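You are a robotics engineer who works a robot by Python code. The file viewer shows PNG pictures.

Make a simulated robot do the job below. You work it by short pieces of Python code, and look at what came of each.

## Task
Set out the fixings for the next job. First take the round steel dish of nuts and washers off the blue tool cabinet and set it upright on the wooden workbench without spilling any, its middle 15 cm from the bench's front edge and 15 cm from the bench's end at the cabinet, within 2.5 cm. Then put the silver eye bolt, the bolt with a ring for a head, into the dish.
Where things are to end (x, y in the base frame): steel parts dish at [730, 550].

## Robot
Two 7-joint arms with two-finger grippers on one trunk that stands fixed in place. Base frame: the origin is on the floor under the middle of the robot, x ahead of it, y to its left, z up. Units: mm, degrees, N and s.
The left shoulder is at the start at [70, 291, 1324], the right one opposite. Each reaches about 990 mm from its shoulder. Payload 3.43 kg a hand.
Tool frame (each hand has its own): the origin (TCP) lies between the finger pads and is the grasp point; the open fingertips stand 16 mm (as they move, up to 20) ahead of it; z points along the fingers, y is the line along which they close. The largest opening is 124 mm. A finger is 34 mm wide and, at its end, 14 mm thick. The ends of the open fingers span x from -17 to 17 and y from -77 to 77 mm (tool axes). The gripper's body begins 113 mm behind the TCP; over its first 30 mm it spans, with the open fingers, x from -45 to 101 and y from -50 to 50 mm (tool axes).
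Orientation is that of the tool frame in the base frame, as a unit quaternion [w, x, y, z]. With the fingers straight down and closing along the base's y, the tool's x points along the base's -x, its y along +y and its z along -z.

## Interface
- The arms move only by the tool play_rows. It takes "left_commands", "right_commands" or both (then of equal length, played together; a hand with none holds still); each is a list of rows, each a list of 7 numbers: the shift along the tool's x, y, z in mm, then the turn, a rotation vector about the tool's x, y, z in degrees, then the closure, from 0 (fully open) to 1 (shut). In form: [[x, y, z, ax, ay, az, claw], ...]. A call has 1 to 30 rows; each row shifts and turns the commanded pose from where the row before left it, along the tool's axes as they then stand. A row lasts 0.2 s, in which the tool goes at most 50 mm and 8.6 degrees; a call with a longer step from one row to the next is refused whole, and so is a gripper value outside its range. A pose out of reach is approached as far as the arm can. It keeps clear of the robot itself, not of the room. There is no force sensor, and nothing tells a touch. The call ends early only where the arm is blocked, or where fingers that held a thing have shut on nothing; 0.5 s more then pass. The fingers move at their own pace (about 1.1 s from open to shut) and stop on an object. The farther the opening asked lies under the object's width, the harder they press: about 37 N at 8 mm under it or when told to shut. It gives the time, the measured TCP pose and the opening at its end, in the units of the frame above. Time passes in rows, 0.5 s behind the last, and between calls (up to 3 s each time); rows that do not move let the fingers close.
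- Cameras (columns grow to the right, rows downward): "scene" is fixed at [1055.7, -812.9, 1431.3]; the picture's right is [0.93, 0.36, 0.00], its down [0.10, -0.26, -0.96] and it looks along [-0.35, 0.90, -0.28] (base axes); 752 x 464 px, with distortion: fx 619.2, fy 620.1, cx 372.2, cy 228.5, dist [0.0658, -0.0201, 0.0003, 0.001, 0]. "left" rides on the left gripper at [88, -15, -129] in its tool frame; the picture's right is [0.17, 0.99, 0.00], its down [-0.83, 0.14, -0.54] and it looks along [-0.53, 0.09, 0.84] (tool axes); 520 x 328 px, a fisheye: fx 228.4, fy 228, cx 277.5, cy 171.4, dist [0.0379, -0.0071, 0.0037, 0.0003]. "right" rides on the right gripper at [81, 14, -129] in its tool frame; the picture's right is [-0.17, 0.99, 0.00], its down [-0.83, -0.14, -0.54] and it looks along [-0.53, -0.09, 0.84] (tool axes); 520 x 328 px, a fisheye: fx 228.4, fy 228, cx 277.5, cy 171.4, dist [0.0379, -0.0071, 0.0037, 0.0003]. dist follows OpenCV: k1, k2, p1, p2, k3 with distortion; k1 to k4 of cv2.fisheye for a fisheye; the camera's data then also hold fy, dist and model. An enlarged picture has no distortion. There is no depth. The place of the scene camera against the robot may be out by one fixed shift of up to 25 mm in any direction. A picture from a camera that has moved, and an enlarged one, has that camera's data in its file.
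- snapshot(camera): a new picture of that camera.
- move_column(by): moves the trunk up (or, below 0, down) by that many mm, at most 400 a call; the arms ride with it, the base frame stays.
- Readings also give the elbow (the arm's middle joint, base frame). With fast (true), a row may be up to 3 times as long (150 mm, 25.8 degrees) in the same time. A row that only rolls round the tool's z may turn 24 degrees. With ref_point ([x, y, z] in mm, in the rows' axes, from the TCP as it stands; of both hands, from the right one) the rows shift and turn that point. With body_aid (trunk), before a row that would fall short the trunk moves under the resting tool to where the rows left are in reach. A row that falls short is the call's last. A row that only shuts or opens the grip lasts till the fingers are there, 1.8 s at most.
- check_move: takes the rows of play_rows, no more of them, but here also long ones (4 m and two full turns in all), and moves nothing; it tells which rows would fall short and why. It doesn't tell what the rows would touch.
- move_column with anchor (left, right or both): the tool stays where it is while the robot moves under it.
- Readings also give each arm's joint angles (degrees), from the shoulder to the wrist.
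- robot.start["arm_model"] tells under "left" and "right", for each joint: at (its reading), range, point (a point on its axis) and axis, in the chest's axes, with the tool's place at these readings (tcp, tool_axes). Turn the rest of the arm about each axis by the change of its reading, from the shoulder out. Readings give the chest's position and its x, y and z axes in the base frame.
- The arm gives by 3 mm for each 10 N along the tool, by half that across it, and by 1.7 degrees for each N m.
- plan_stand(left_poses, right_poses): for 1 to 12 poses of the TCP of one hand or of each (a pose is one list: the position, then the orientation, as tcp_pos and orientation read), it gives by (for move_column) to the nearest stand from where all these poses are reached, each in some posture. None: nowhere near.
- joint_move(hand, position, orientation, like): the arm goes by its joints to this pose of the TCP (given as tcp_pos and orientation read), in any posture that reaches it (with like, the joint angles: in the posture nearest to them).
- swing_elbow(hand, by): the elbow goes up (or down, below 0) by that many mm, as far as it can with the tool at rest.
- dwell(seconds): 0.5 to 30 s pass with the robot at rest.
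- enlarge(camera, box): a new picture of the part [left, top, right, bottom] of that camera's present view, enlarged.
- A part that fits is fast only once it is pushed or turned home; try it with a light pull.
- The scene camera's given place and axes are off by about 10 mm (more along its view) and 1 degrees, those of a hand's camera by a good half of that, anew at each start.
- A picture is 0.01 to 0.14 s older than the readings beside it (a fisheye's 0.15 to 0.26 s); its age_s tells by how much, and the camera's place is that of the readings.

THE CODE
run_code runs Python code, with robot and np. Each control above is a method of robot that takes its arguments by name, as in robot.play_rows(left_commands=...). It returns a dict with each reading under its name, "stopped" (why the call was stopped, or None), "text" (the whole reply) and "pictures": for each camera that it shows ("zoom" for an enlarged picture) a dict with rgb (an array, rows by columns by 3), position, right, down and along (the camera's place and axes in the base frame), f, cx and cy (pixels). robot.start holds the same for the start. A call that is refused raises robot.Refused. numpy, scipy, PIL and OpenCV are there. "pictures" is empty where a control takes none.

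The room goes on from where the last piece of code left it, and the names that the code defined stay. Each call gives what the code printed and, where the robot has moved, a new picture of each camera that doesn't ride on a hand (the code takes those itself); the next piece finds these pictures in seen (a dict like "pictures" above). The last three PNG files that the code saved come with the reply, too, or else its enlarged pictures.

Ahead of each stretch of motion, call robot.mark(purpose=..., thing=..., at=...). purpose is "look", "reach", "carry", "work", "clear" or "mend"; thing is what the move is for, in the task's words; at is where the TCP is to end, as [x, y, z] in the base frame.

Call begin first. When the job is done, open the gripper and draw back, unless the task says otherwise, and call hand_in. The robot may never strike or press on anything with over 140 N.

Request:
begin()

```text
The code runs in /workdir/runs/start0.
clock: 0.0
left_tcp_pos: [470.2, 474.7, 1259.8]
left_orientation: [0.0, 0.0, 1.0, 0.0]
left_width: 123.9
left_joint angles: [6.6, 135.6, 27.4, 104.8, -78.4, 41.3, 127.8]
left_elbow: [190.5, 549.8, 1585.1]
right_tcp_pos: [432.7, -11.9, 1287.2]
right_orientation: [0.0, 0.0, 1.0, 0.0]
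right_width: 124.1
right_joint angles: [167.1, 4.1, -104.7, 99.3, -69.6, 49.4, -172.5]
right_elbow: [314.9, -287.2, 1622.8]
trunk travel left (down, up): [-478.0, 113.0]
chest position: [51.8, -0.2, 1331.8]
chest axes: [[0.9056, 0.0, -0.4241], [0.0, 1.0, 0.0], [0.4241, 0.0, 0.9056]]
at 0 s; pictures: scene
```

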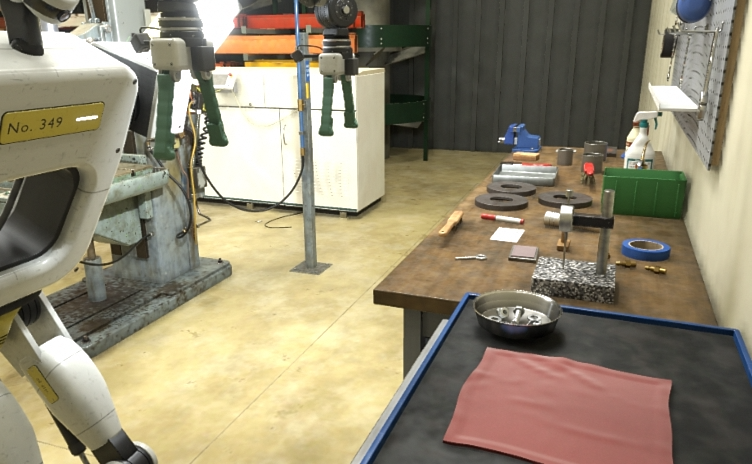

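```python
from PIL import Image
import json
print(robot.start.keys())
print(robot.start['text'])
print(robot.start['arm_model'])
p=robot.start['pictures']['scene']
print({k:v for k,v in p.items() if k!='rgb'})
L=robot.snapshot(camera='left'); R=robot.snapshot(camera='right')
for n,s in (('left',L),('right',R)):
    q=s['pictures'][n]; print({k:v for k,v in q.items() if k!='rgb'})
    Image.fromarray(q['rgb']).resize((1040,656),Image.LANCZOS).save(n+'.png')
z=robot.enlarge(camera='scene',box=[400,180,700,370])
q=z['pictures']['zoom']; print({k:v for k,v in q.items() if k!='rgb'}, q['rgb'].shape)
Image.fromarray(q['rgb']).save('z.png')
```

```text
dict_keys(['stopped', 'text', 'clock', 'left_tcp_pos', 'left_orientation', 'left_width', 'left_joint angles', 'left_elbow', 'right_tcp_pos', 'right_orientation', 'right_width', 'right_joint angles', 'right_elbow', 'trunk travel left (down, up)', 'chest position', 'chest axes', 'pictures', 'arm_model'])
clock: 0.0
left_tcp_pos: [470.2, 474.7, 1259.8]
left_orientation: [0.0, 0.0, 1.0, 0.0]
left_width: 123.9
left_joint angles: [6.6, 135.6, 27.4, 104.8, -78.4, 41.3, 127.8]
left_elbow: [190.5, 549.8, 1585.1]
right_tcp_pos: [432.7, -11.9, 1287.2]
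right_orientation: [0.0, 0.0, 1.0, 0.0]
right_width: 124.1
right_joint angles: [167.1, 4.1, -104.7, 99.3, -69.6, 49.4, -172.5]
right_elbow: [314.9, -287.2, 1622.8]
trunk travel left (down, up): [-478.0, 113.0]
chest position: [51.8, -0.2, 1331.8]
chest axes: [[0.9056, 0.0, -0.4241], [0.0, 1.0, 0.0], [0.4241, 0.0, 0.9056]]
{'left': {'at': [6.55, 135.57, 27.4, 104.79, -78.45, 41.34, 127.83], 'range': [[-66.0, 170.0], [-23.0, 147.0], [-147.0, 147.0], [2.0, 144.0], [-84.0, 84.0], [-115.0, 115.0], [-172.0, 172.0]], 'point': [[20.0, 216.0, 0.0], [20.0, 291.0, 0.0], [10.6, 371.8, 81.9], [15.8, 549.8, 286.5], [250.6, 432.3, 374.2], [305.6, 474.2, 333.4], [328.9, 474.2, 283.6]], 'axis': [[0.0, -1.0, 0.0], [0.9935, 0.0, 0.1141], [0.0815, -0.7001, -0.7094], [0.5282, 0.6339, -0.5649], [-0.137, -0.593, -0.7935], [-0.7153, 0.6134, -0.3349], [-0.4241, 0.0, 0.9056]], 'slides': [False, False, False, False, False, False, False], 'tcp': [409.5, 474.2, 111.6], 'tool_axes': [[-0.9056, 0.0, -0.4241], [0.0, 1.0, 0.0001], [0.4241, 0.0, -0.9056]]}, 'right': {'at': [167.13, 4.07, -104.65, 99.28, -69.6, 49.4, -172.46], 'range': [[-66.0, 170.0], [-23.0, 147.0], [-147.0, 147.0], [2.0, 144.0], [-84.0, 84.0], [-115.0, 115.0], [-172.0, 172.0]], 'point': [[20.0, -216.1, 0.0], [20.0, -291.0, 0.0], [45.7, -299.2, 112.3], [113.9, -287.3, 374.5], [183.5, -19.6, 365.2], [260.4, -11.6, 343.5], [283.8, -11.6, 293.7]], 'axis': [[0.0, -1.0, 0.0], [0.9749, 0.0, -0.2228], [0.2222, -0.071, 0.9724], [-0.9392, 0.2523, 0.2331], [0.2616, 0.0856, 0.9614], [-0.1187, 0.9914, -0.056], [0.4247, -0.0003, -0.9053]], 'slides': [False, False, False, False, False, False, False], 'tcp': [364.5, -11.6, 121.7], 'tool_axes': [[-0.9053, 0.0001, -0.4247], [0.0002, 1.0, -0.0002], [0.4247, -0.0003, -0.9053]]}}
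{'position': array([1055.7, -812.9, 1431.3]), 'right': array([0.9317, 0.3632, 0.    ]), 'down': array([ 0.0999, -0.2562, -0.9614]), 'along': array([-0.3492,  0.8958, -0.275 ]), 'f': 619.2, 'cx': 372.2, 'cy': 228.5, 'fy': 620.1, 'dist': array([ 0.0658, -0.0201,  0.0003,  0.001 ,  0.    ]), 'model': 'radial', 'age_s': 0.015}
{'position': array([ 382.6,  461.9, 1390.5]), 'right': array([-1.666e-01,  9.861e-01, -1.000e-04]), 'down': array([0.8302, 0.1403, 0.5396]), 'along': array([ 0.532 ,  0.0898, -0.8419]), 'f': 228.4, 'cx': 277.5, 'cy': 171.4, 'fy': 228.0, 'dist': array([ 0.0379, -0.0071,  0.0037,  0.0003]), 'model': 'fisheye', 'age_s': 0.222}
{'position': array([3.5070e+02, 1.2000e+00, 1.4175e+03]), 'right': array([0.1668, 0.986 , 0.0011]), 'down': array([ 0.8309, -0.1412,  0.5383]), 'along': array([ 0.5309, -0.0889, -0.8427]), 'f': 228.4, 'cx': 277.5, 'cy': 171.4, 'fy': 228.0, 'dist': array([ 0.0379, -0.0071,  0.0037,  0.0003]), 'model': 'fisheye', 'age_s': 0.211}
{'position': array([1055.7, -812.9, 1431.3]), 'right': array([0.9317, 0.3632, 0.    ]), 'down': array([ 0.0999, -0.2562, -0.9614]), 'along': array([-0.3492,  0.8958, -0.275 ]), 'f': 1501.5, 'cx': -48.0, 'cy': 117.3, 'age_s': 0.015} (459, 752, 3)
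at 0 s; pictures: left.png, right.png, z.png
```

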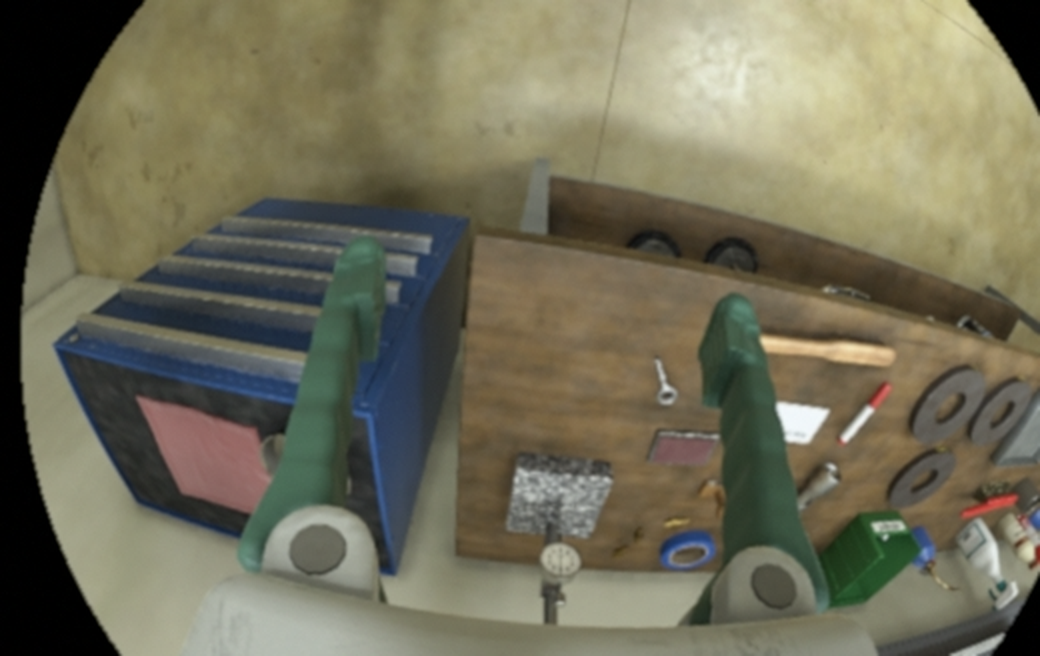

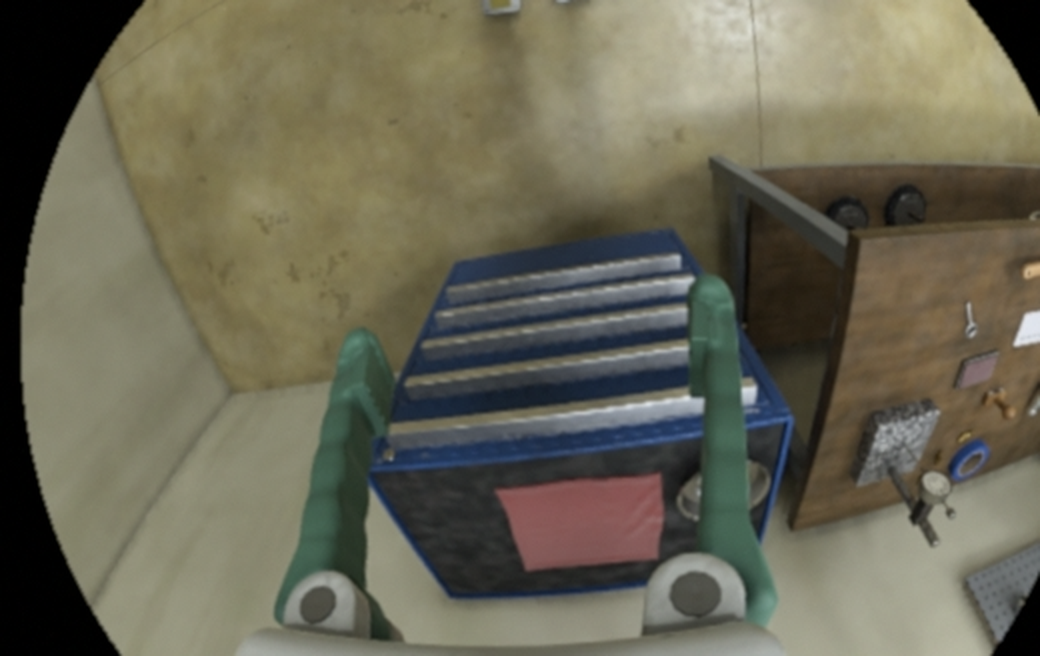

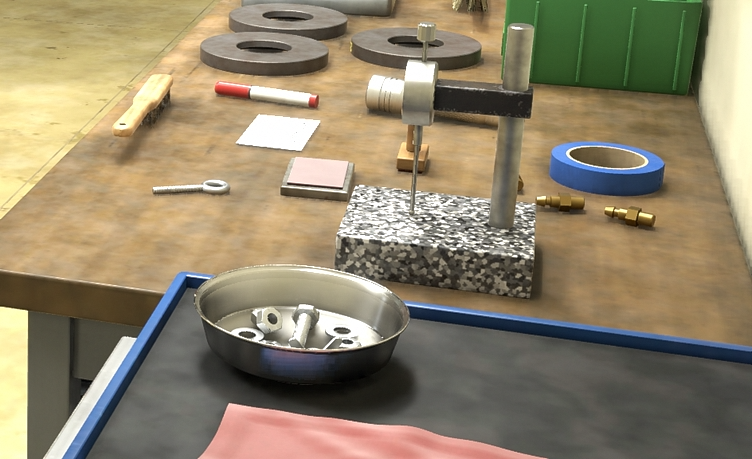

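```python
import cv2
from scipy.spatial.transform import Rotation as Rot
from scipy.optimize import least_squares
S0=robot.start['pictures']['scene']; L0=L['pictures']['left']; R0=R['pictures']['right']
def ray(p,u,v):
    K=np.array([[p['f'],0,p['cx']],[0,p.get('fy',p['f']),p['cy']],[0,0,1.]])
    pt=np.array([[[u,v]]],float)
    m=p.get('model')
    if m=='fisheye': n=cv2.fisheye.undistortPoints(pt,K,np.array(p['dist']))[0,0]
    elif m=='radial': n=cv2.undistortPoints(pt,K,np.array(p['dist']))[0,0]
    else: n=[(u-p['cx'])/p['f'],(v-p['cy'])/p.get('fy',p['f'])]
    d=n[0]*np.array(p['right'])+n[1]*np.array(p['down'])+np.array(p['along'])
    return np.array(p['position'],float), d/np.linalg.norm(d)
def proj(p,X):
    X=np.atleast_2d(np.array(X,float))-p['position']
    c=np.stack([X@p['right'],X@p['down'],X@p['along']],1)
    K=np.array([[p['f'],0,p['cx']],[0,p.get('fy',p['f']),p['cy']],[0,0,1.]])
    m=p.get('model')
    if m=='fisheye': return cv2.fisheye.projectPoints(c[None],np.zeros(3),np.zeros(3),K,np.array(p['dist']))[0].reshape(-1,2)
    return cv2.projectPoints(c,np.zeros(3),np.zeros(3),K,np.array(p['dist']) if m=='radial' else None)[0].reshape(-1,2)
def onz(p,u,v,z):
    o,d=ray(p,u,v); return o+d*(z-o[2])/d[2]
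def tri(*rs):
    A=np.zeros((3,3));b=np.zeros(3)
    for o,d in rs:
        M=np.eye(3)-np.outer(d,d);A+=M;b+=M@o
    X=np.linalg.solve(A,b)
    return X.round(1),[round(float(np.linalg.norm(np.cross(X-o,d))),1) for o,d in rs]
def zoom(cam,box,name):
    q=robot.enlarge(camera=cam,box=box)['pictures']['zoom']; Image.fromarray(q['rgb']).save(name); return q
Z0=q
Zd=zoom('scene',[455,270,585,350],'zd.png')
Zb=zoom('scene',[425,230,525,292],'zb.png')
ZLb=zoom('left',[290,160,390,223],'zlb.png')
print(Zd['rgb'].shape,Zb['rgb'].shape,ZLb['rgb'].shape)
print('ring',tri(ray(Z0,215,186),ray(L0,667/2,397/2),ray(R0,971/2,331/2)))
print('tip',tri(ray(Z0,153,190),ray(L0,657/2,358/2),ray(R0,968/2,302/2)))
print('bench corner',tri(ray(S0,374,290),ray(L0,476/2,235/2),ray(R0,860/2,237/2)))
print('cab corner',tri(ray(Z0,181,274),ray(L0,369/2,413/2),ray(R0,792/2,418/2)))
print('cab back corner',tri(ray(S0,738,330),ray(L0,394/2,573/2)))
```

```text
(459, 752, 3) (459, 752, 3) (520, 520, 3)
ring (array([763.8, 679.4, 912.9]), [16.1, 14.5, 13.5])
tip (array([703.4, 647.2, 911.5]), [16.7, 14.6, 12.6])
bench corner (array([577.1, 397.5, 901.5]), [16.6, 13.2, 14.6])
cab corner (array([814.9, 280.3, 971.2]), [16.5, 15.3, 10.6])
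cab back corner (array([1259.7,  285.7,  972.2]), [17.5, 17.5])
at 0 s; pictures: zd.png, zb.png, zlb.png
```

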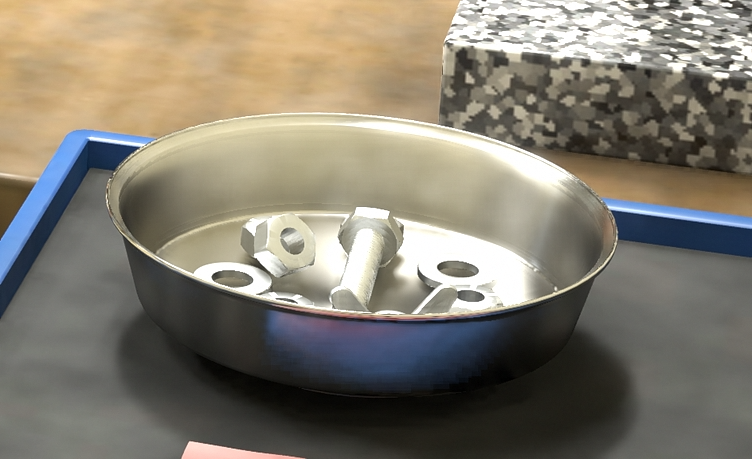

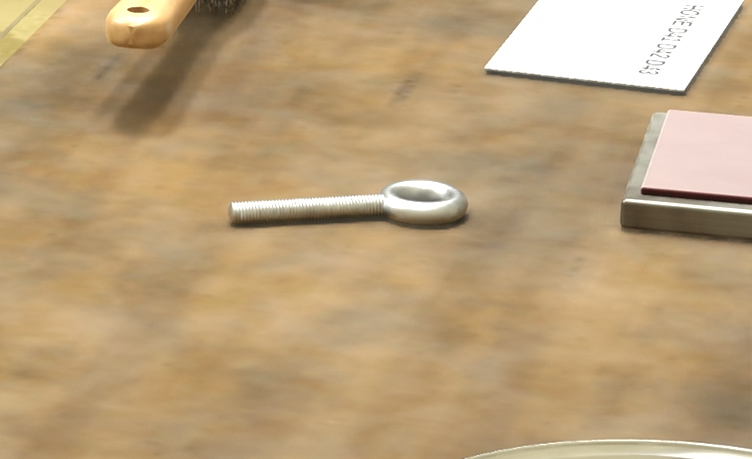

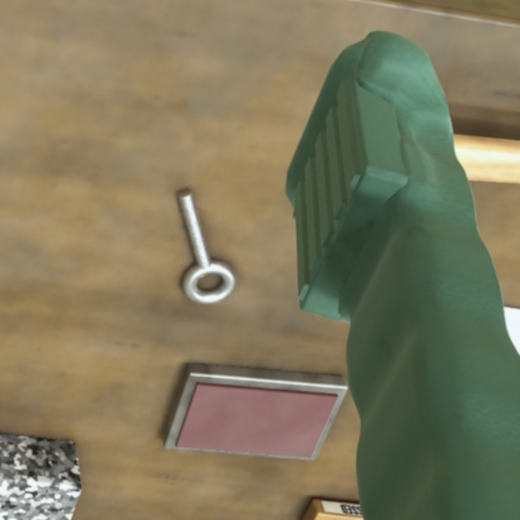

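```python
Zf=zoom('scene',[130,30,380,185],'a.png')
ZR1=zoom('right',[320,170,440,290],'b.png')
ZL1=zoom('left',[110,170,230,290],'c.png')
for z in (Zf,ZR1,ZL1): print({k:v for k,v in z.items() if k!='rgb'})
```

```text
{'position': array([1055.7, -812.9, 1431.3]), 'right': array([0.9317, 0.3632, 0.    ]), 'down': array([ 0.0999, -0.2562, -0.9614]), 'along': array([-0.3492,  0.8958, -0.275 ]), 'f': 1846.1, 'cx': 722.3, 'cy': 587.1, 'age_s': 0.015}
{'position': array([3.5070e+02, 1.2000e+00, 1.4175e+03]), 'right': array([0.1668, 0.986 , 0.0011]), 'down': array([ 0.8309, -0.1412,  0.5383]), 'along': array([ 0.5309, -0.0889, -0.8427]), 'f': 694.8, 'cx': -130.9, 'cy': 24.6, 'age_s': 0.211}
{'position': array([ 382.6,  461.9, 1390.5]), 'right': array([-1.666e-01,  9.861e-01, -1.000e-04]), 'down': array([0.8302, 0.1403, 0.5396]), 'along': array([ 0.532 ,  0.0898, -0.8419]), 'f': 677.5, 'cx': 662.5, 'cy': 27.3, 'age_s': 0.222}
at 0 s; pictures: a.png, b.png, c.png
```

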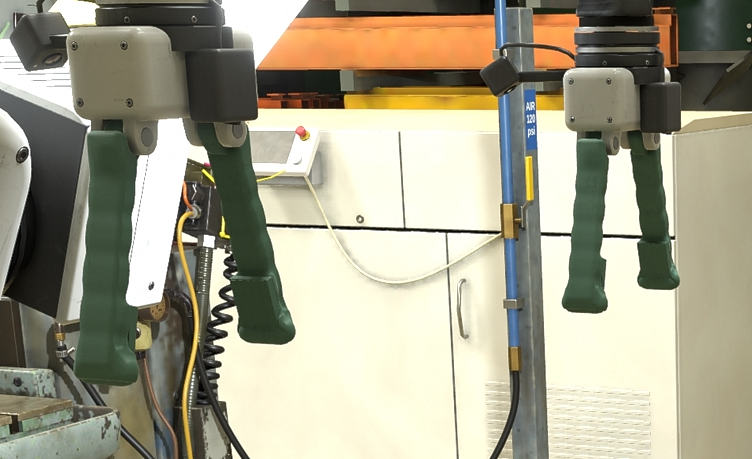

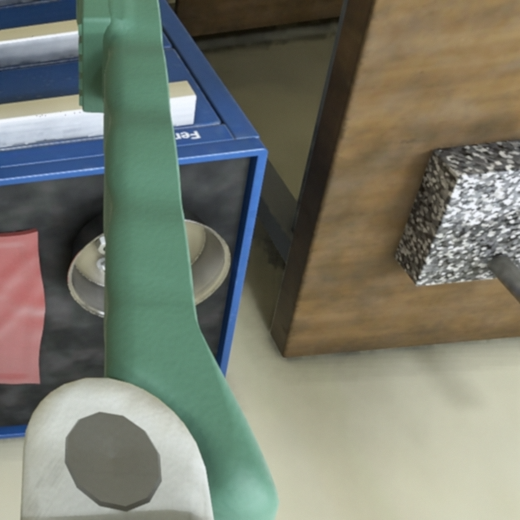

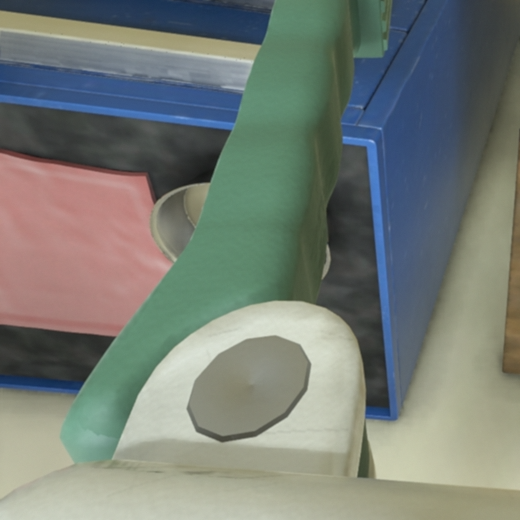

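```python
ZR2=zoom('right',[405,100,520,215],'d.png')
ZL2=zoom('left',[215,100,385,290],'e.png')
Zs2=zoom('scene',[360,200,620,360],'f.png')
```

```text
at 0 s; pictures: d.png, e.png, f.png
```

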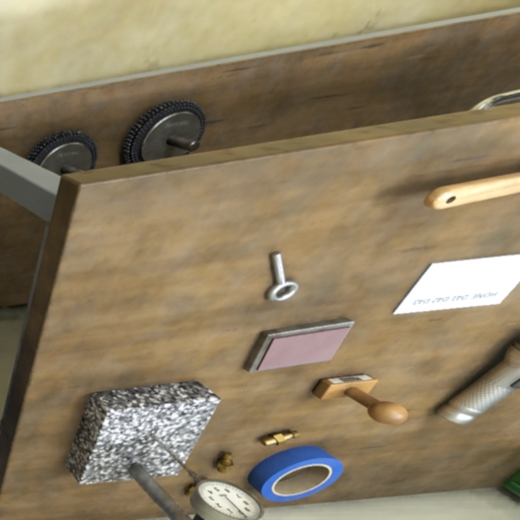

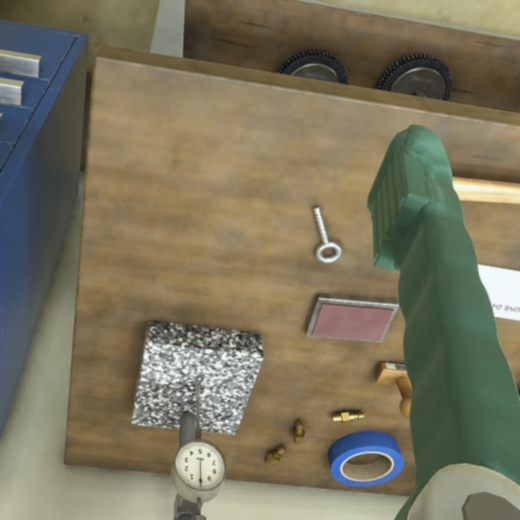

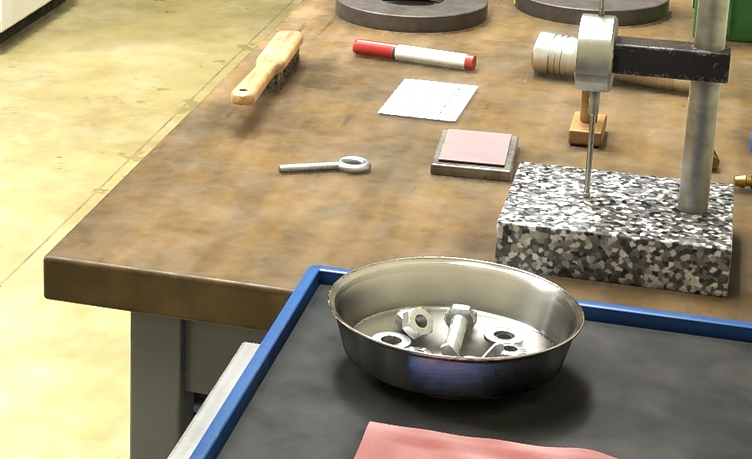

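```python
obs={
'bc':[('s',Zs2,44,258),('l',ZL2,97,57),('r',ZR2,79,183)],
'ring':[('s',Zb,425.5,202),('l',ZLb,209,283),('r',ZR2,282.5,291)],
'tip':[('s',Zb,231,213),('l',ZLb,184,192),('r',ZR2,275,254)],
'cc':[('s',Zs2,311,266),('l',ZL1,377,141),('r',ZR1,267,150)],
'g1':[('s',Zs2,733,237),('l',ZL2,132,425),('r',ZR1,416,285)],
'g2':[('s',Zs2,521,163),('l',ZL2,263,352),('r',ZR2,220,399)],
'p1':[('s',Zs2,440,160),('l',ZLb,196,383),('r',ZR2,272,339)],
'p2':[('s',Zs2,505,164),('l',ZLb,176,446),('r',ZR2,257,370)],
'p3':[('s',Zs2,448,129),('l',ZLb,337,395),('r',ZR2,349,327)],
'p4':[('s',Zs2,512,134),('l',ZLb,311,457),('r',ZR2,331,360)],
'w1':[('s',Zs2,457,122),('r',ZR2,394,313)],
'w2':[('s',Zs2,378,114),('r',ZR2,432,263)],
'bh':[('s',Zs2,243,90),('r',ZR2,451,198)],
'cl':[('s',Zs2,370,422),('l',ZL1,147,174),('r',ZR1,38,231)],
'bb':[('l',ZL2,65,463),('r',ZR1,284,357)],
'cb':[('s',S0,738,330),('l',ZL1,398,419)],
}
known=[('s',Zf,107,381,[432.7,-11.9-69.5,1271.2]),('s',Zf,267,340,[432.7,-11.9+69.5,1271.2]),('s',Zf,585,310,[470.2,474.7-69.5,1243.8]),('s',Zf,659,287,[470.2,474.7+69.5,1243.8])]
def adj(p,c):
    q=dict(p); Rm=Rot.from_rotvec(np.radians(c[3:6])).as_matrix()
    q['position']=np.array(p['position'])+c[:3]
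    for k in ('right','down','along'): q[k]=Rm@np.array(p[k])
    return q
names=list(obs)
X0=np.concatenate([tri(*[ray(p,u,v) for _,p,u,v in obs[n]])[0] for n in names])
ci={'s':0,'l':1,'r':2}
def res(x):
    C=x[:18].reshape(3,6);X=x[18:].reshape(-1,3);r=[]
    for i,n in enumerate(names):
        for c,p,u,v in obs[n]:
            s={'s':max(1.5,p['f']/1200),'l':1.5,'r':1.5}[c]
            r+=list((proj(adj(p,C[ci[c]]),X[i])[0]-[u,v])/s)
    for c,p,u,v,P in known: r+=list((proj(adj(p,C[0]),P)[0]-[u,v])/4)
    r+=list(C[0]/[18,18,18,.7,.7,.7])+list(C[1]/[3.5,3.5,3.5,.4,.4,.4])+list(C[2]/[3.5,3.5,3.5,.4,.4,.4])
    g=lambda n:X[names.index(n)]
    r+=[(g('bc')[2]-g('bb')[2])/1,(g('bc')[2]-g('w1')[2])/1,(g('bc')[2]-g('w2')[2])/1,(g('cc')[2]-g('cb')[2])/1]
    return np.array(r)
sol=least_squares(res,np.concatenate([np.zeros(18),X0]),loss='soft_l1')
C=sol.x[:18].reshape(3,6);print(C.round(2),sol.cost)
for n,X in zip(names,sol.x[18:].reshape(-1,3)): print(n,X.round(1))
print(res(sol.x).round(1))
```

```text
[[  4.51 -19.49   0.07  -0.8    0.65  -0.15]
 [  5.55  -2.85   3.66   0.22  -0.29   0.21]
 [ -7.5    7.8    2.69  -0.03  -0.04   0.21]] 19.685569884610977
bc [577.4 400.  893.1]
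ring [767.3 688.7 898.4]
tip [706.2 654.4 898.2]
cc [818.  287.4 962.7]
g1 [1086.1  494.5  936.4]
g2 [917.  643.1 931.3]
p1 [841.1 701.7 906.3]
p2 [897.3 705.2 907.5]
p3 [834.7 792.2 907.5]
p4 [892.5 796.8 907.5]
w1 [833.  860.9 893.1]
w2 [755.9 861.2 893.3]
bh [641.9 766.  934. ]
cl [897.7  83.3 958. ]
bb [1270.5  402.   893.2]
cb [1275.   287.8  962.5]
[ 0.   0.3 -0.8 -0.1  2.   0.2 -0.1 -0.1  0.2  0.  -0.3  0.2 -0.   0.3
 -0.2  0.3  0.4 -0.7  0.7  0.  -0.6 -0.3  0.4 -0.8 -0.5  3.8 -0.2  0.1
  1.   3.  -0.1 -0.1  0.3  1.5 -0.5 -1.  -0.1  0.1  0.   0.1  0.  -0.
 -0.2  0.1  0.1  0.  -0.1  0.3  0.4 -0.4 -0.1 -0.3  0.1 -0.2  0.  -0.6
  0.3 -0.  -1.  -0.2  0.1 -0.2 -0.1 -0.2  0.3 -0.  -0.1 -0.5 -0.3  0.5
  0.3  0.5 -0.2 -0.1  0.6  0.2 -0.8  0.1  0.2 -0.5 -0.1  0.3  0.3 -1.3
 -0.2 -0.3 -0.  -0.1 -0.2 -0.1  0.2 -0.5  0.1 -0.6  0.3 -1.1  0.  -1.1
  0.9 -0.2  1.6 -0.8  1.   0.5 -0.7  0.5 -2.1  2.2  0.8 -0.1 -0.1  0.5
 -0.1  0.  -0.2  0.2]
at 0 s; pictures: none, as the robot has not moved
```

```python
rimS=[(106,195),(120,165),(160,139),(220,120),(300,112),(380,116),(450,127),(520,147),(580,180),(612,215),(617,240),(605,268),(560,297),(500,313),(420,321),(340,317),(260,303),(190,280),(140,250),(115,222)]
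rimR=[(68,275),(75,257),(100,235),(75,300),(100,317),(190,220),(215,230),(230,255),(224,280),(197,305)]
rimL=[(151,222),(160,198),(185,185),(207,183),(157,243),(174,262),(330,260)]
sets=[(adj(Zd,C[0]),rimS),(adj(ZR1,C[2]),rimR),(adj(ZL1,C[1]),rimL)]
def rr(x,sets=sets):
    return np.array([np.linalg.norm(onz(p,u,v,x[2])[:2]-x[:2])-x[3] for p,pts in sets for u,v in pts])
s=least_squares(rr,[900,200,990,75]);print(s.x.round(1),s.fun.round(1))
dish=s.x
def circ(c,r,z,n=90):
    t=np.linspace(0,2*np.pi,n);return np.stack([c[0]+r*np.cos(t),c[1]+r*np.sin(t),np.full(n,z)],1)
def draw(p,polys,name,sc=2):
    im=cv2.resize(np.ascontiguousarray(p['rgb']),None,fx=sc,fy=sc,interpolation=cv2.INTER_CUBIC)
    cols=[(255,0,0),(0,255,0),(0,200,255),(255,255,0),(255,0,255)]
    for i,P in enumerate(polys):
        for u,v in proj(p,P): cv2.circle(im,(int((u+.5)*sc),int((v+.5)*sc)),1,cols[i%5],-1)
    Image.fromarray(im).save(name)
pp=adj(Zd,C[0]); pp['rgb']=(255*(pp['rgb']/255.)**0.55).astype(np.uint8)
draw(pp,[circ(dish,dish[3],dish[2]),circ(dish,dish[3]-8,dish[2]-30),circ(dish,42,dish[2]-42)],'a.png')
```

```text
[928.8 178.2 994.9  75.7] [-0.6 -0.3  0.   1.5  1.8  1.   0.7  0.5 -1.1 -1.3 -1.1 -0.1  0.8  1.1
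  1.9  1.7  1.4  0.8 -0.4 -1.  -1.3 -0.4 -0.2 -1.9 -0.9 -0.1  0.5 -0.5
  0.1  0.7 -0.2  0.2 -0.2 -1.7  0.6  0.3 -1.9]
at 0 s; pictures: a.png
```

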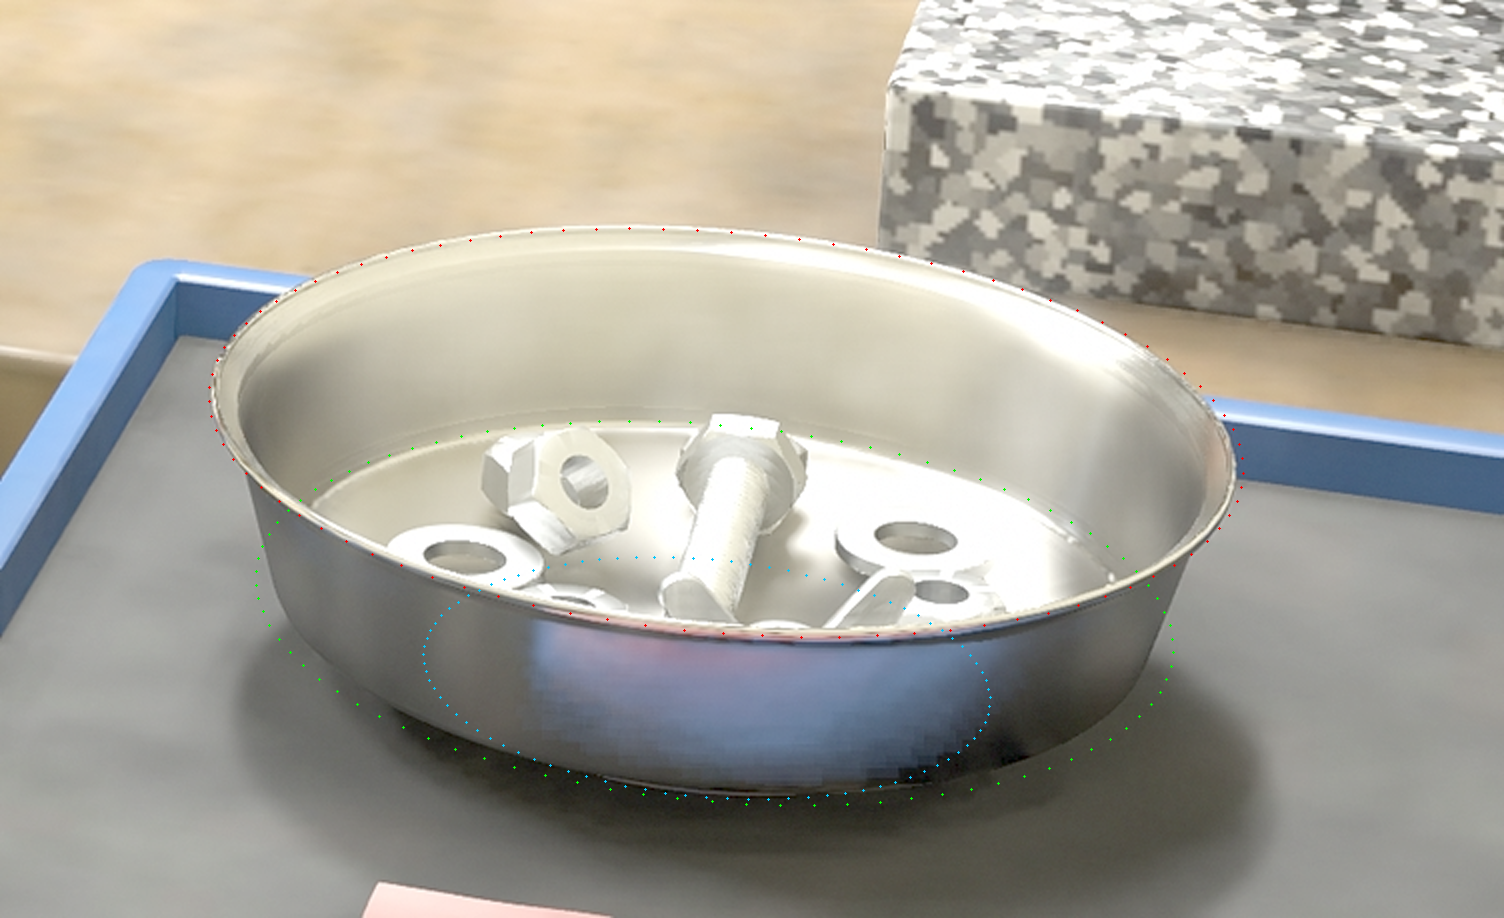

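```python
def q2R(q): return Rot.from_quat([q[1],q[2],q[3],q[0]])
def R2q(R):
    x,y,z,w=R.as_quat(); return [float(w),float(x),float(y),float(z)]
def ori(yaw_y,tilt=0,tilt_dir=0):
    # tool y heading yaw_y; fingers lean by tilt toward heading tilt_dir
    a=np.radians(yaw_y); y=np.array([np.cos(a),np.sin(a),0]); z=np.array([0,0,-1.]); R=Rot.from_matrix(np.stack([np.cross(y,z),y,z],1))
    b=np.radians(tilt_dir); d=np.array([np.cos(b),np.sin(b),0])
    return Rot.from_rotvec(np.cross(z,d)*np.radians(tilt))*R
def row(p0,R0_,p1,R1,c):
    return [float(v) for v in list(R0_.inv().apply(np.array(p1,float)-p0))+list((R0_.inv()*R1).as_rotvec(degrees=True))+[c]]
def rows_of(p,R,wps):
    out=[]
    for p1,R1,c in wps:
        out.append(row(np.array(p,float),R,p1,R1,c));p,R=p1,R1
    return out
st=robot.start
P0=np.array(st['left_tcp_pos']);Q0=q2R(st['left_orientation'])
for name,yy in (('A',0),('B',180)):
    g=[861,178,988];Rg=ori(yy,14,0)
    pre=[845,178,1060]
    pl=[662,550,930]
    poses=[list(map(float,a))+R2q(Rg) for a in (pre,g,pl)]
    print(name,robot.plan_stand(left_poses=poses)['text'])
    print(robot.check_move(left_commands=rows_of(P0,Q0,[(pre,Rg,.6),(g,Rg,.6),(pl,Rg,.6)]))['text'])
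for yy in (119,-61):
    print(yy,robot.plan_stand(left_poses=[[735.,671.,913.]+R2q(ori(yy))])['text'])
```

```text
A by: None
left hand would fall short: row 1, 2, 3 (row 1: joint 2, 5 at its end (1 is at the shoulder); short by 284.0 mm and 49.0 degrees; another posture of the arm reaches the last pose; with body_aid the robot looks for a place from which the rows are in reach)
B by: None
left hand would fall short: row 1, 2, 3 (row 1: joint 5, 7 at its end (1 is at the shoulder); short by 298.0 mm and 53.0 degrees; another posture of the arm reaches the last pose; with body_aid the robot looks for a place from which the rows are in reach)
119 by: None
-61 by: None
at 0 s; pictures: scene
```

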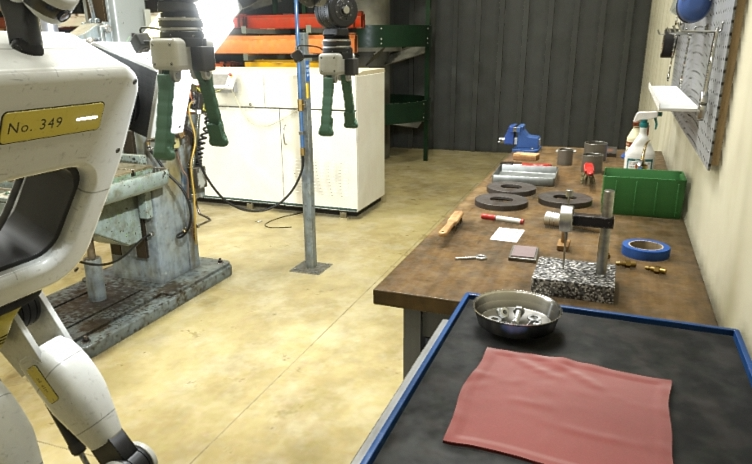

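```python
import time
AM=robot.start['arm_model']
def rotm(a,t):
    K=np.array([[0,-a[2],a[1]],[a[2],0,-a[0]],[-a[1],a[0],0]]);return np.eye(3)+np.sin(t)*K+(1-np.cos(t))*K@K
MM={h:dict(at=np.array(m['at']),rng=np.array(m['range']),pt=np.array(m['point']),ax=np.array(m['axis'])/np.linalg.norm(m['axis'],axis=1)[:,None],tcp=np.array(m['tcp']),T=np.array(m['tool_axes']).T) for h,m in AM.items()}
def chest(s): return np.array(s['chest position']),np.array(s['chest axes']).T
CH=chest(st)
def fk(q,ch=None,h='left',pts=False):
    ch=ch or CH;m=MM[h];Rm=np.eye(3);t=np.zeros(3);P=[]
    for i in range(7):
        P.append(ch[0]+ch[1]@(Rm@m['pt'][i]+t))
        Ri=rotm(m['ax'][i],np.radians(q[i]-m['at'][i]));ti=m['pt'][i]-Ri@m['pt'][i]
        t=Rm@ti+t;Rm=Rm@Ri
    p=ch[0]+ch[1]@(Rm@m['tcp']+t);T=ch[1]@Rm@m['T']
    return (p,T,np.array(P)) if pts else (p,T)
print(fk(MM['left']['at'],pts=True))
def ik(p,R,q0,ch=None,h='left',w=0.01,marg=2):
    m=MM[h];Rt=R.as_matrix();lo=m['rng'][:,0]+marg;hi=m['rng'][:,1]-marg
    q0=np.clip(q0,lo+1e-3,hi-1e-3)
    def f(q):
        a,T=fk(q,ch,h);return np.concatenate([a-p,4*np.degrees(cv2.Rodrigues(T@Rt.T)[0].ravel()),w*(q-q0)])
    s=least_squares(f,q0,bounds=(lo,hi),max_nfev=60)
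    return s.x,np.linalg.norm(s.fun[:3]),np.linalg.norm(s.fun[3:6])/4
t0=time.time()
for tilt in (14,20,25,30,35,40,45,55):
    o=[]
    for yy in (0,180,90):
        o.append(robot.plan_stand(left_poses=[[861.,185.,988.]+R2q(ori(yy-8,tilt,-8))])['by'])
    print('dish',tilt,o)
for tilt in (0,5,10,15,20,25,30,35,40):
    print('bolt',tilt,[robot.plan_stand(left_poses=[[735.,671.,913.]+R2q(ori(yy,tilt,29))])['by'] for yy in (119,-61)])
print(time.time()-t0)
```

```text
(array([ 469.97276,  474.     , 1259.19601]), array([[-9.99972170e-01,  4.24100000e-05, -7.16756432e-18],
       [ 0.00000000e+00,  1.00000000e+00,  0.00000000e+00],
       [-7.16756432e-18,  9.05600000e-05, -9.99972170e-01]]), array([[  69.912  ,  215.8    , 1323.318  ],
       [  69.912  ,  290.8    , 1323.318  ],
       [  96.13315,  371.6    , 1401.47318],
       [ 187.61313,  549.6    , 1584.55362],
       [ 437.44158,  432.1    , 1564.39606],
       [ 469.9463 ,  474.     , 1504.12208],
       [ 469.9266 ,  474.     , 1449.14167]]))
dish 14 [None, None, None]
dish 20 [-200.0, -200.0, -200.0]
dish 25 [-200.0, -200.0, -200.0]
dish 30 [-200.0, -200.0, -200.0]
dish 35 [-300.0, -300.0, -300.0]
dish 40 [-300.0, -300.0, -300.0]
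dish 45 [-200.0, -200.0, -200.0]
dish 55 [-100.0, -100.0, -100.0]
bolt 0 [None, None]
bolt 5 [-300.0, -300.0]
bolt 10 [-300.0, -300.0]
bolt 15 [-300.0, -300.0]
bolt 20 [-300.0, -300.0]
bolt 25 [-300.0, -300.0]
bolt 30 [-300.0, -300.0]
bolt 35 [-200.0, -200.0]
bolt 40 [-200.0, -200.0]
4.407012701034546
at 0 s; pictures: scene
```

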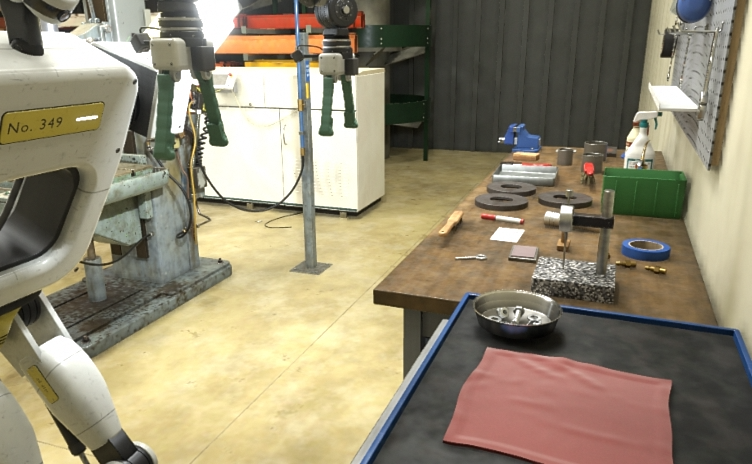

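```python
pz=adj(Zd,C[0])
s2=least_squares(lambda x:rr([x[0],x[1],995,x[2]],sets[:1]),[929,178,75]);print(s2.x)
sil=np.array([(246,474),(255,520),(268,590),(290,628),(330,662),(400,712),(500,752),(600,777),(750,788),(900,783),(1000,763),(1080,733),(1125,698),(1152,660),(1172,612),(1190,565)])/2
for z in range(995,950,-3):
    r=[np.linalg.norm(onz(pz,u,v,z)[:2]-s2.x[:2]) for u,v in sil];print(z,round(min(r[:8]),1),round(min(r[8:]),1))
print('mat corner',[onz(pz,89,168,z).round(1) for z in (948,951,954)],'lip',onz(pz,88,140,962.7).round(1))
for n,(u,v) in dict(washer=(232,278),nut=(278,245),w2=(458,270),n2=(470,296),n3=(285,301)).items(): print(n,(onz(pz,u,v,968)[:2]-s2.x[:2]).round(1))
rng=np.random.default_rng(0)
def allik(p,R,ch,n=25):
    out=[]
    for i in range(n):
        q0=rng.uniform(MM['left']['rng'][:,0],MM['left']['rng'][:,1])*.8
        q,e,ea=ik(np.array(p,float),R,q0,ch,w=0.003)
        if e<1 and ea<.5: out.append(q)
    return sorted(out,key=lambda q:q[2])
ch2=(CH[0]+[0,0,-200],CH[1])
for nm,p,Rg in (('A',[861,185,988],ori(-8,21,-8)),('B',[861,185,988],ori(172,21,-8)),('bolt',[735,671,913],ori(119,15,29))):
    print(nm)
    for q in allik(p,Rg,ch2): print(q.round(0),fk(q,ch2,pts=True)[2][3].round(0))
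```

```text
[928.74797648 177.75635189  76.05835382]
995 75.6 77.5
992 73.2 74.8
989 71.3 72.5
986 70.1 70.9
983 69.5 69.8
980 69.1 69.4
977 68.1 68.4
974 67.9 67.6
971 68.0 67.0
968 66.5 65.8
965 63.2 62.6
962 58.5 56.5
959 52.6 50.4
956 46.7 44.4
953 40.9 38.3
mat corner [array([822.5, 291.9, 948. ]), array([824. , 284.9, 951. ]), array([825.5, 278. , 954. ])] lip [824.1 281.4 962.7]
washer [-36.4  -2.3]
nut [-27.4  26.7]
w2 [27.6 26.1]
n2 [33.3  8.3]
n3 [-18.4 -13.4]
A
[121.  -2. -10.   4. -49. -74. -44.] [ 448.  270. 1198.]
[121.  -2.  -9.   5. -50. -75. -44.] [ 449.  270. 1194.]
[ 106.   -9.   -5.   35.   29.  -96. -115.] [ 449.  225. 1093.]
[117.  -2.  -5.  13. -50. -81. -44.] [ 453.  274. 1168.]
[ 103.   -8.   -3.   40.   11.  -97. -100.] [ 449.  235. 1077.]
[103.  -7.  -1.  41.  -0. -98. -90.] [ 450.  240. 1075.]
[103.  -7.   1.  40. -11. -97. -81.] [ 451.  245. 1077.]
[ 122.  -13.   12.    4.   49.  -74. -136.] [ 440.  213. 1199.]
B
[122.  -2. -10.   4. -49. -74. 136.] [ 448.  269. 1198.]
[121.  -2.  -9.   6. -50. -75. 136.] [ 449.  271. 1193.]
[119.  -2.  -8.   9. -50. -77. 136.] [ 451.  273. 1183.]
[119.  -2.  -7.  10. -50. -78. 136.] [ 452.  273. 1179.]
[119.  -2.  -7.  10. -50. -79. 136.] [ 452.  273. 1178.]
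[118.  -2.  -7.  11. -50. -79. 136.] [ 452.  274. 1176.]
[118.  -2.  -6.  12. -50. -80. 136.] [ 452.  274. 1173.]
[105.  -9.  -5.  37.  25. -96.  68.] [ 449.  227. 1088.]
[104.  -8.  -4.  39.  15. -97.  77.] [ 449.  233. 1079.]
[103.  -8.  -3.  40.  11. -97.  80.] [ 449.  235. 1077.]
[110. -11.  -3.  27.  42. -91.  52.] [ 448.  213. 1119.]
[115.  -2.  -3.  17. -49. -84. 135.] [ 454.  274. 1154.]
[105.  -6.   3.  37. -25. -96. 111.] [ 452.  253. 1088.]
[118. -13.   7.  12.  50. -80.  43.] [ 444.  207. 1173.]
bolt
[117.  36. -17.   4. -62. -71.  57.] [ 386.  509. 1167.]
[114.  36. -11.   9. -63. -76.  58.] [ 384.  514. 1150.]
[113.  36.  -8.  12. -63. -78.  58.] [ 383.  516. 1141.]
[109.  36.  -1.  17. -62. -83.  56.] [ 383.  517. 1122.]
[ 99.  26.  -0.  35.  48. -98. -42.] [ 411.  460. 1060.]
[108.  36.   1.  18. -62. -84.  56.] [ 383.  516. 1119.]
[  94.   27.    4.   44.   27. -101.  -23.] [ 399.  469. 1029.]
[  92.   28.    7.   46.   16. -102.  -14.] [ 395.  472. 1021.]
[  92.   28.   11.   48.    4. -102.   -4.] [ 393.  474. 1018.]
[  92.   28.   11.   48.    1. -102.   -2.] [ 392.  475. 1018.]
[100.  33.  15.  31. -52. -96.  45.] [ 387.  504. 1071.]
[  92.   28.   15.   47.  -13. -102.   10.] [ 391.  478. 1020.]
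[  93.   29.   17.   44.  -25. -101.   20.] [ 391.  483. 1028.]
[  94.   29.   18.   42.  -33. -101.   27.] [ 390.  487. 1035.]
[ 129.   29.  139.   18.   62.   50. -124.] [ 391.  498. 1177.]
at 0 s; pictures: none, as the robot has not moved
```

```python
RG=ori(172,21,-8)
tests=dict(pre=([834,189,1058],RG),g=([861,185,986],RG),lift=([850,190,1040],RG),mid=([720,400,1030],RG),above=([662,559,970],RG),pl=([662,559,928],RG),
 bpre=([712,660,1000],ori(119,15,29)),b15=([735,671,913],ori(119,15,29)),b10=([735,671,913],ori(119,10,29)),b20=([735,671,913],ori(119,20,29)),drop=([725,550,940],ori(119,15,29)))
for n,(p,Rg) in tests.items():
    print(n,robot.check_move(left_commands=rows_of(P0,Q0,[(p,Rg,.6)]))['text'][-170:])
for by in (0,-100,-200):
    ch=(CH[0]+[0,0,by],CH[1]);q=np.array([95,-7,0,45,0,-90,90.]);print(by)
    for n,(p,Rg) in tests.items():
        q,e,ea=ik(np.array(p,float),Rg,q,ch);print('  ',n,q.round(0),round(e,1),round(ea,1),fk(q,ch,pts=True)[2][3].round(0))
```

```text
pre oulder); short by 273.0 mm and 45.0 degrees; another posture of the arm reaches the last pose; with body_aid the robot looks for a place from which the rows are in reach)
g oulder); short by 288.0 mm and 43.0 degrees; another posture of the arm reaches the last pose; with body_aid the robot looks for a place from which the rows are in reach)
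lift oulder); short by 274.0 mm and 44.0 degrees; another posture of the arm reaches the last pose; with body_aid the robot looks for a place from which the rows are in reach)
mid oulder); short by 156.0 mm and 38.0 degrees; another posture of the arm reaches the last pose; with body_aid the robot looks for a place from which the rows are in reach)
above houlder); short by 72.0 mm and 17.0 degrees; another posture of the arm reaches the last pose; with body_aid the robot looks for a place from which the rows are in reach)
pl houlder); short by 78.0 mm and 17.0 degrees; another posture of the arm reaches the last pose; with body_aid the robot looks for a place from which the rows are in reach)
bpre every row is in reach
b15  shoulder); short by 6.0 mm and 0.0 degrees; another posture of the arm reaches the last pose; with body_aid the robot looks for a place from which the rows are in reach)
b10 shoulder); short by 43.0 mm and 3.0 degrees; another posture of the arm reaches the last pose; with body_aid the robot looks for a place from which the rows are in reach)
b20 every row is in reach
drop every row is in reach
0
   pre [ 85.  -7.  -3.  56.  -1. -95.  90.] 0.0 0.0 [ 417.  245. 1160.]
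   g [ 87.  -7.  -3.  39.   2. -81.  88.] 0.0 0.0 [ 423.  242. 1174.]
   lift [ 87.  -7.  -4.  49.   5. -90.  85.] 0.0 0.0 [ 422.  242. 1173.]
   mid [  67.    3.   15.   87.    0. -110.   67.] 0.0 0.0 [ 351.  319. 1061.]
   above [  64.    8.   36.   85.   -6. -106.   52.] 0.0 0.0 [ 327.  366. 1045.]
   pl [  61.    8.   37.   82.   -5. -101.   51.] 0.0 0.0 [ 315.  361. 1033.]
   bpre [ 78.  25.  23.  54. -24. -97.  19.] 0.0 0.0 [ 361.  467. 1140.]
   b15 [ 80.  26.  16.  36.  -5. -80.   4.] 0.0 0.0 [ 368.  467. 1153.]
   b10 [ 94.  28.  10.  10.  -0. -72.  -1.] 0.1 0.0 [ 396.  478. 1234.]
   b20 [ 74.  25.  19.  46.  -9. -79.   7.] 0.0 0.0 [ 350.  461. 1119.]
   drop [ 69.  16.  15.  65.  -7. -96.  15.] 0.0 0.0 [ 346.  405. 1079.]
-100
   pre [  94.   -7.   -2.   55.   -1. -103.   90.] 0.0 0.0 [ 437.  242. 1115.]
   g [ 93.  -7.  -3.  44.  -1. -91.  90.] 0.0 0.0 [ 436.  242. 1110.]
   lift [ 95.  -7.  -2.  49.  -1. -98.  90.] 0.0 0.0 [ 440.  243. 1124.]
   mid [  74.    4.   13.   89.    0. -113.   69.] 21.3 5.4 [380. 325. 996.]
   above [  70.   12.   30.   88.    0. -113.   50.] 12.1 3.0 [352. 384. 976.]
   pl [  67.   11.   31.   87.    0. -112.   49.] 0.0 0.0 [343. 380. 965.]
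   bpre [  86.   26.   22.   57.  -22. -107.   16.] 0.0 0.0 [ 383.  468. 1084.]
   b15 [ 84.  28.  17.  44. -19. -92.  16.] 0.0 0.0 [ 375.  477. 1077.]
   b10 [ 91.  29.  13.  32. -15. -91.  13.] 0.0 0.0 [ 387.  484. 1117.]
   b20 [ 79.  26.  20.  53. -22. -91.  18.] 0.0 0.0 [ 362.  472. 1048.]
   drop [  76.   16.   18.   69.  -20. -108.   23.] 0.0 0.0 [ 376.  406. 1018.]
-200
   pre [ 105.   -7.   -1.   48.    0. -107.   90.] 0.0 0.0 [ 451.  240. 1091.]
   g [103.  -7.  -1.  41.   0. -97.  90.] 0.0 0.0 [ 449.  240. 1073.]
   lift [ 107.   -7.   -1.   42.    2. -103.   88.] 0.0 0.0 [ 452.  241. 1099.]
   mid [  83.    5.   11.   87.    0. -113.   70.] 48.5 11.8 [410. 332. 945.]
   above [  76.   14.   27.   90.    0. -113.   53.] 41.2 10.6 [375. 396. 912.]
   pl [  73.   13.   28.   90.    0. -113.   52.] 29.5 7.6 [365. 390. 894.]
   bpre [  96.   28.   11.   55.   -4. -113.    2.] 0.2 0.0 [ 398.  478. 1043.]
   b15 [  92.   28.   13.   47.   -4. -102.    3.] 0.0 0.0 [ 392.  476. 1018.]
   b10 [  98.   29.    9.   36.   -2. -101.    1.] 0.0 0.0 [ 400.  481. 1057.]
   b20 [  86.   27.   15.   56.   -2. -101.    1.] 0.0 0.0 [384. 470. 987.]
   drop [  85.   19.    9.   68.   -0. -113.    8.] 13.9 1.8 [397. 423. 967.]
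at 0 s; pictures: scene
```

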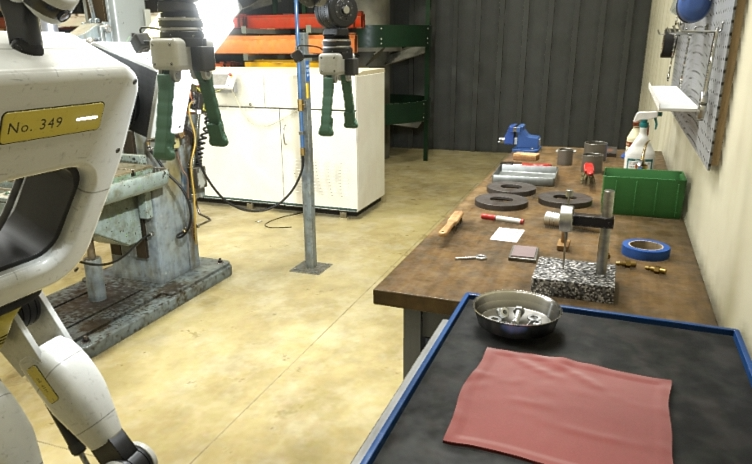

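```python
RG=ori(178,21,-2)
u=np.array([np.cos(np.radians(178)),np.sin(np.radians(178)),0])
G=np.array([928.8,178,988.])+u*73
pre=G-120*RG.apply([0,0,1])
qpre,e,ea=ik(pre,RG,np.array([85,-7,-3,56,0,-98,95.]));print(pre,qpre.round(0),e,ea)
robot.mark(purpose='reach',thing='steel dish of nuts and washers',at=[float(v) for v in G.round(0)])
st=robot.joint_move(hand='left',position=[float(v) for v in pre],orientation=R2q(RG),like=[float(v) for v in qpre])
print(st['text'])
L1=robot.snapshot(camera='left')['pictures']['left']
draw(L1,[circ(dish,76,995)],'a.png')
print(proj(L1,[dish[0],dish[1],990]))
```

```text
[ 812.86651265  182.04848659 1100.02965118] [  85.   -7.   -6.   63.   -4. -103.  101.] 0.0001472311413649759 0.0
clock: 8.4
left_tcp_pos: [811.8, 180.8, 1100.1]
left_orientation: [0.125, -0.683, 0.707, -0.132]
left_width: 123.9
left_joint angles: [85.2, -7.0, -4.0, 63.1, -9.4, -102.7, 104.8]
left_elbow: [414.5, 245.2, 1161.4]
right_tcp_pos: [432.8, -12.0, 1287.1]
right_orientation: [0.0, 0.0, 1.0, 0.0]
right_width: 124.1
right_joint angles: [167.2, 4.1, -104.6, 99.3, -69.6, 49.4, -172.5]
right_elbow: [314.9, -287.2, 1622.8]
trunk travel left (down, up): [-478.0, 113.0]
chest position: [52.0, -0.3, 1331.5]
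chest axes: [[0.9054, 0.0, -0.4245], [0.0, 1.0, 0.0], [0.4245, -0.0001, 0.9054]]
[[223.78997969 104.32793833]]
at 8 s; pictures: scene, a.png
```

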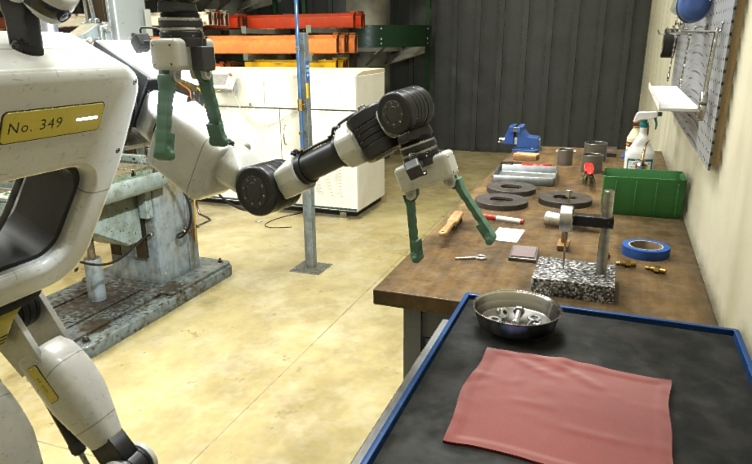

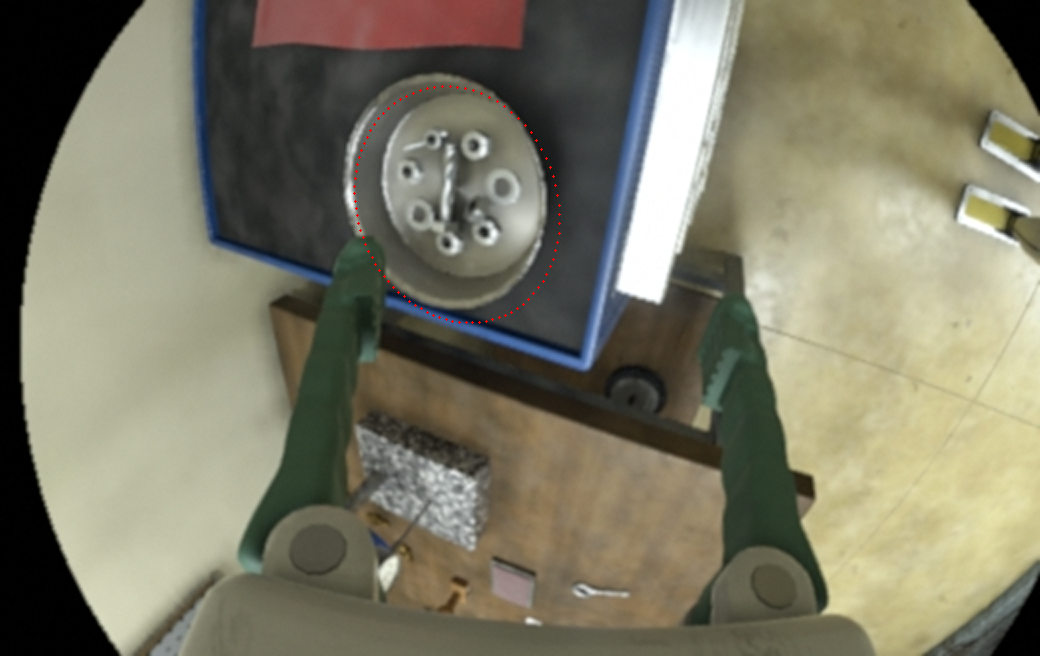

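```python
st1=st
ZL3=zoom('left',[160,15,330,195],'a.png')
ZL4=zoom('left',[130,140,420,320],'b.png')
Zs3=zoom('scene',[380,170,620,345],'c.png')
```

```text
at 8 s; pictures: a.png, b.png, c.png
```

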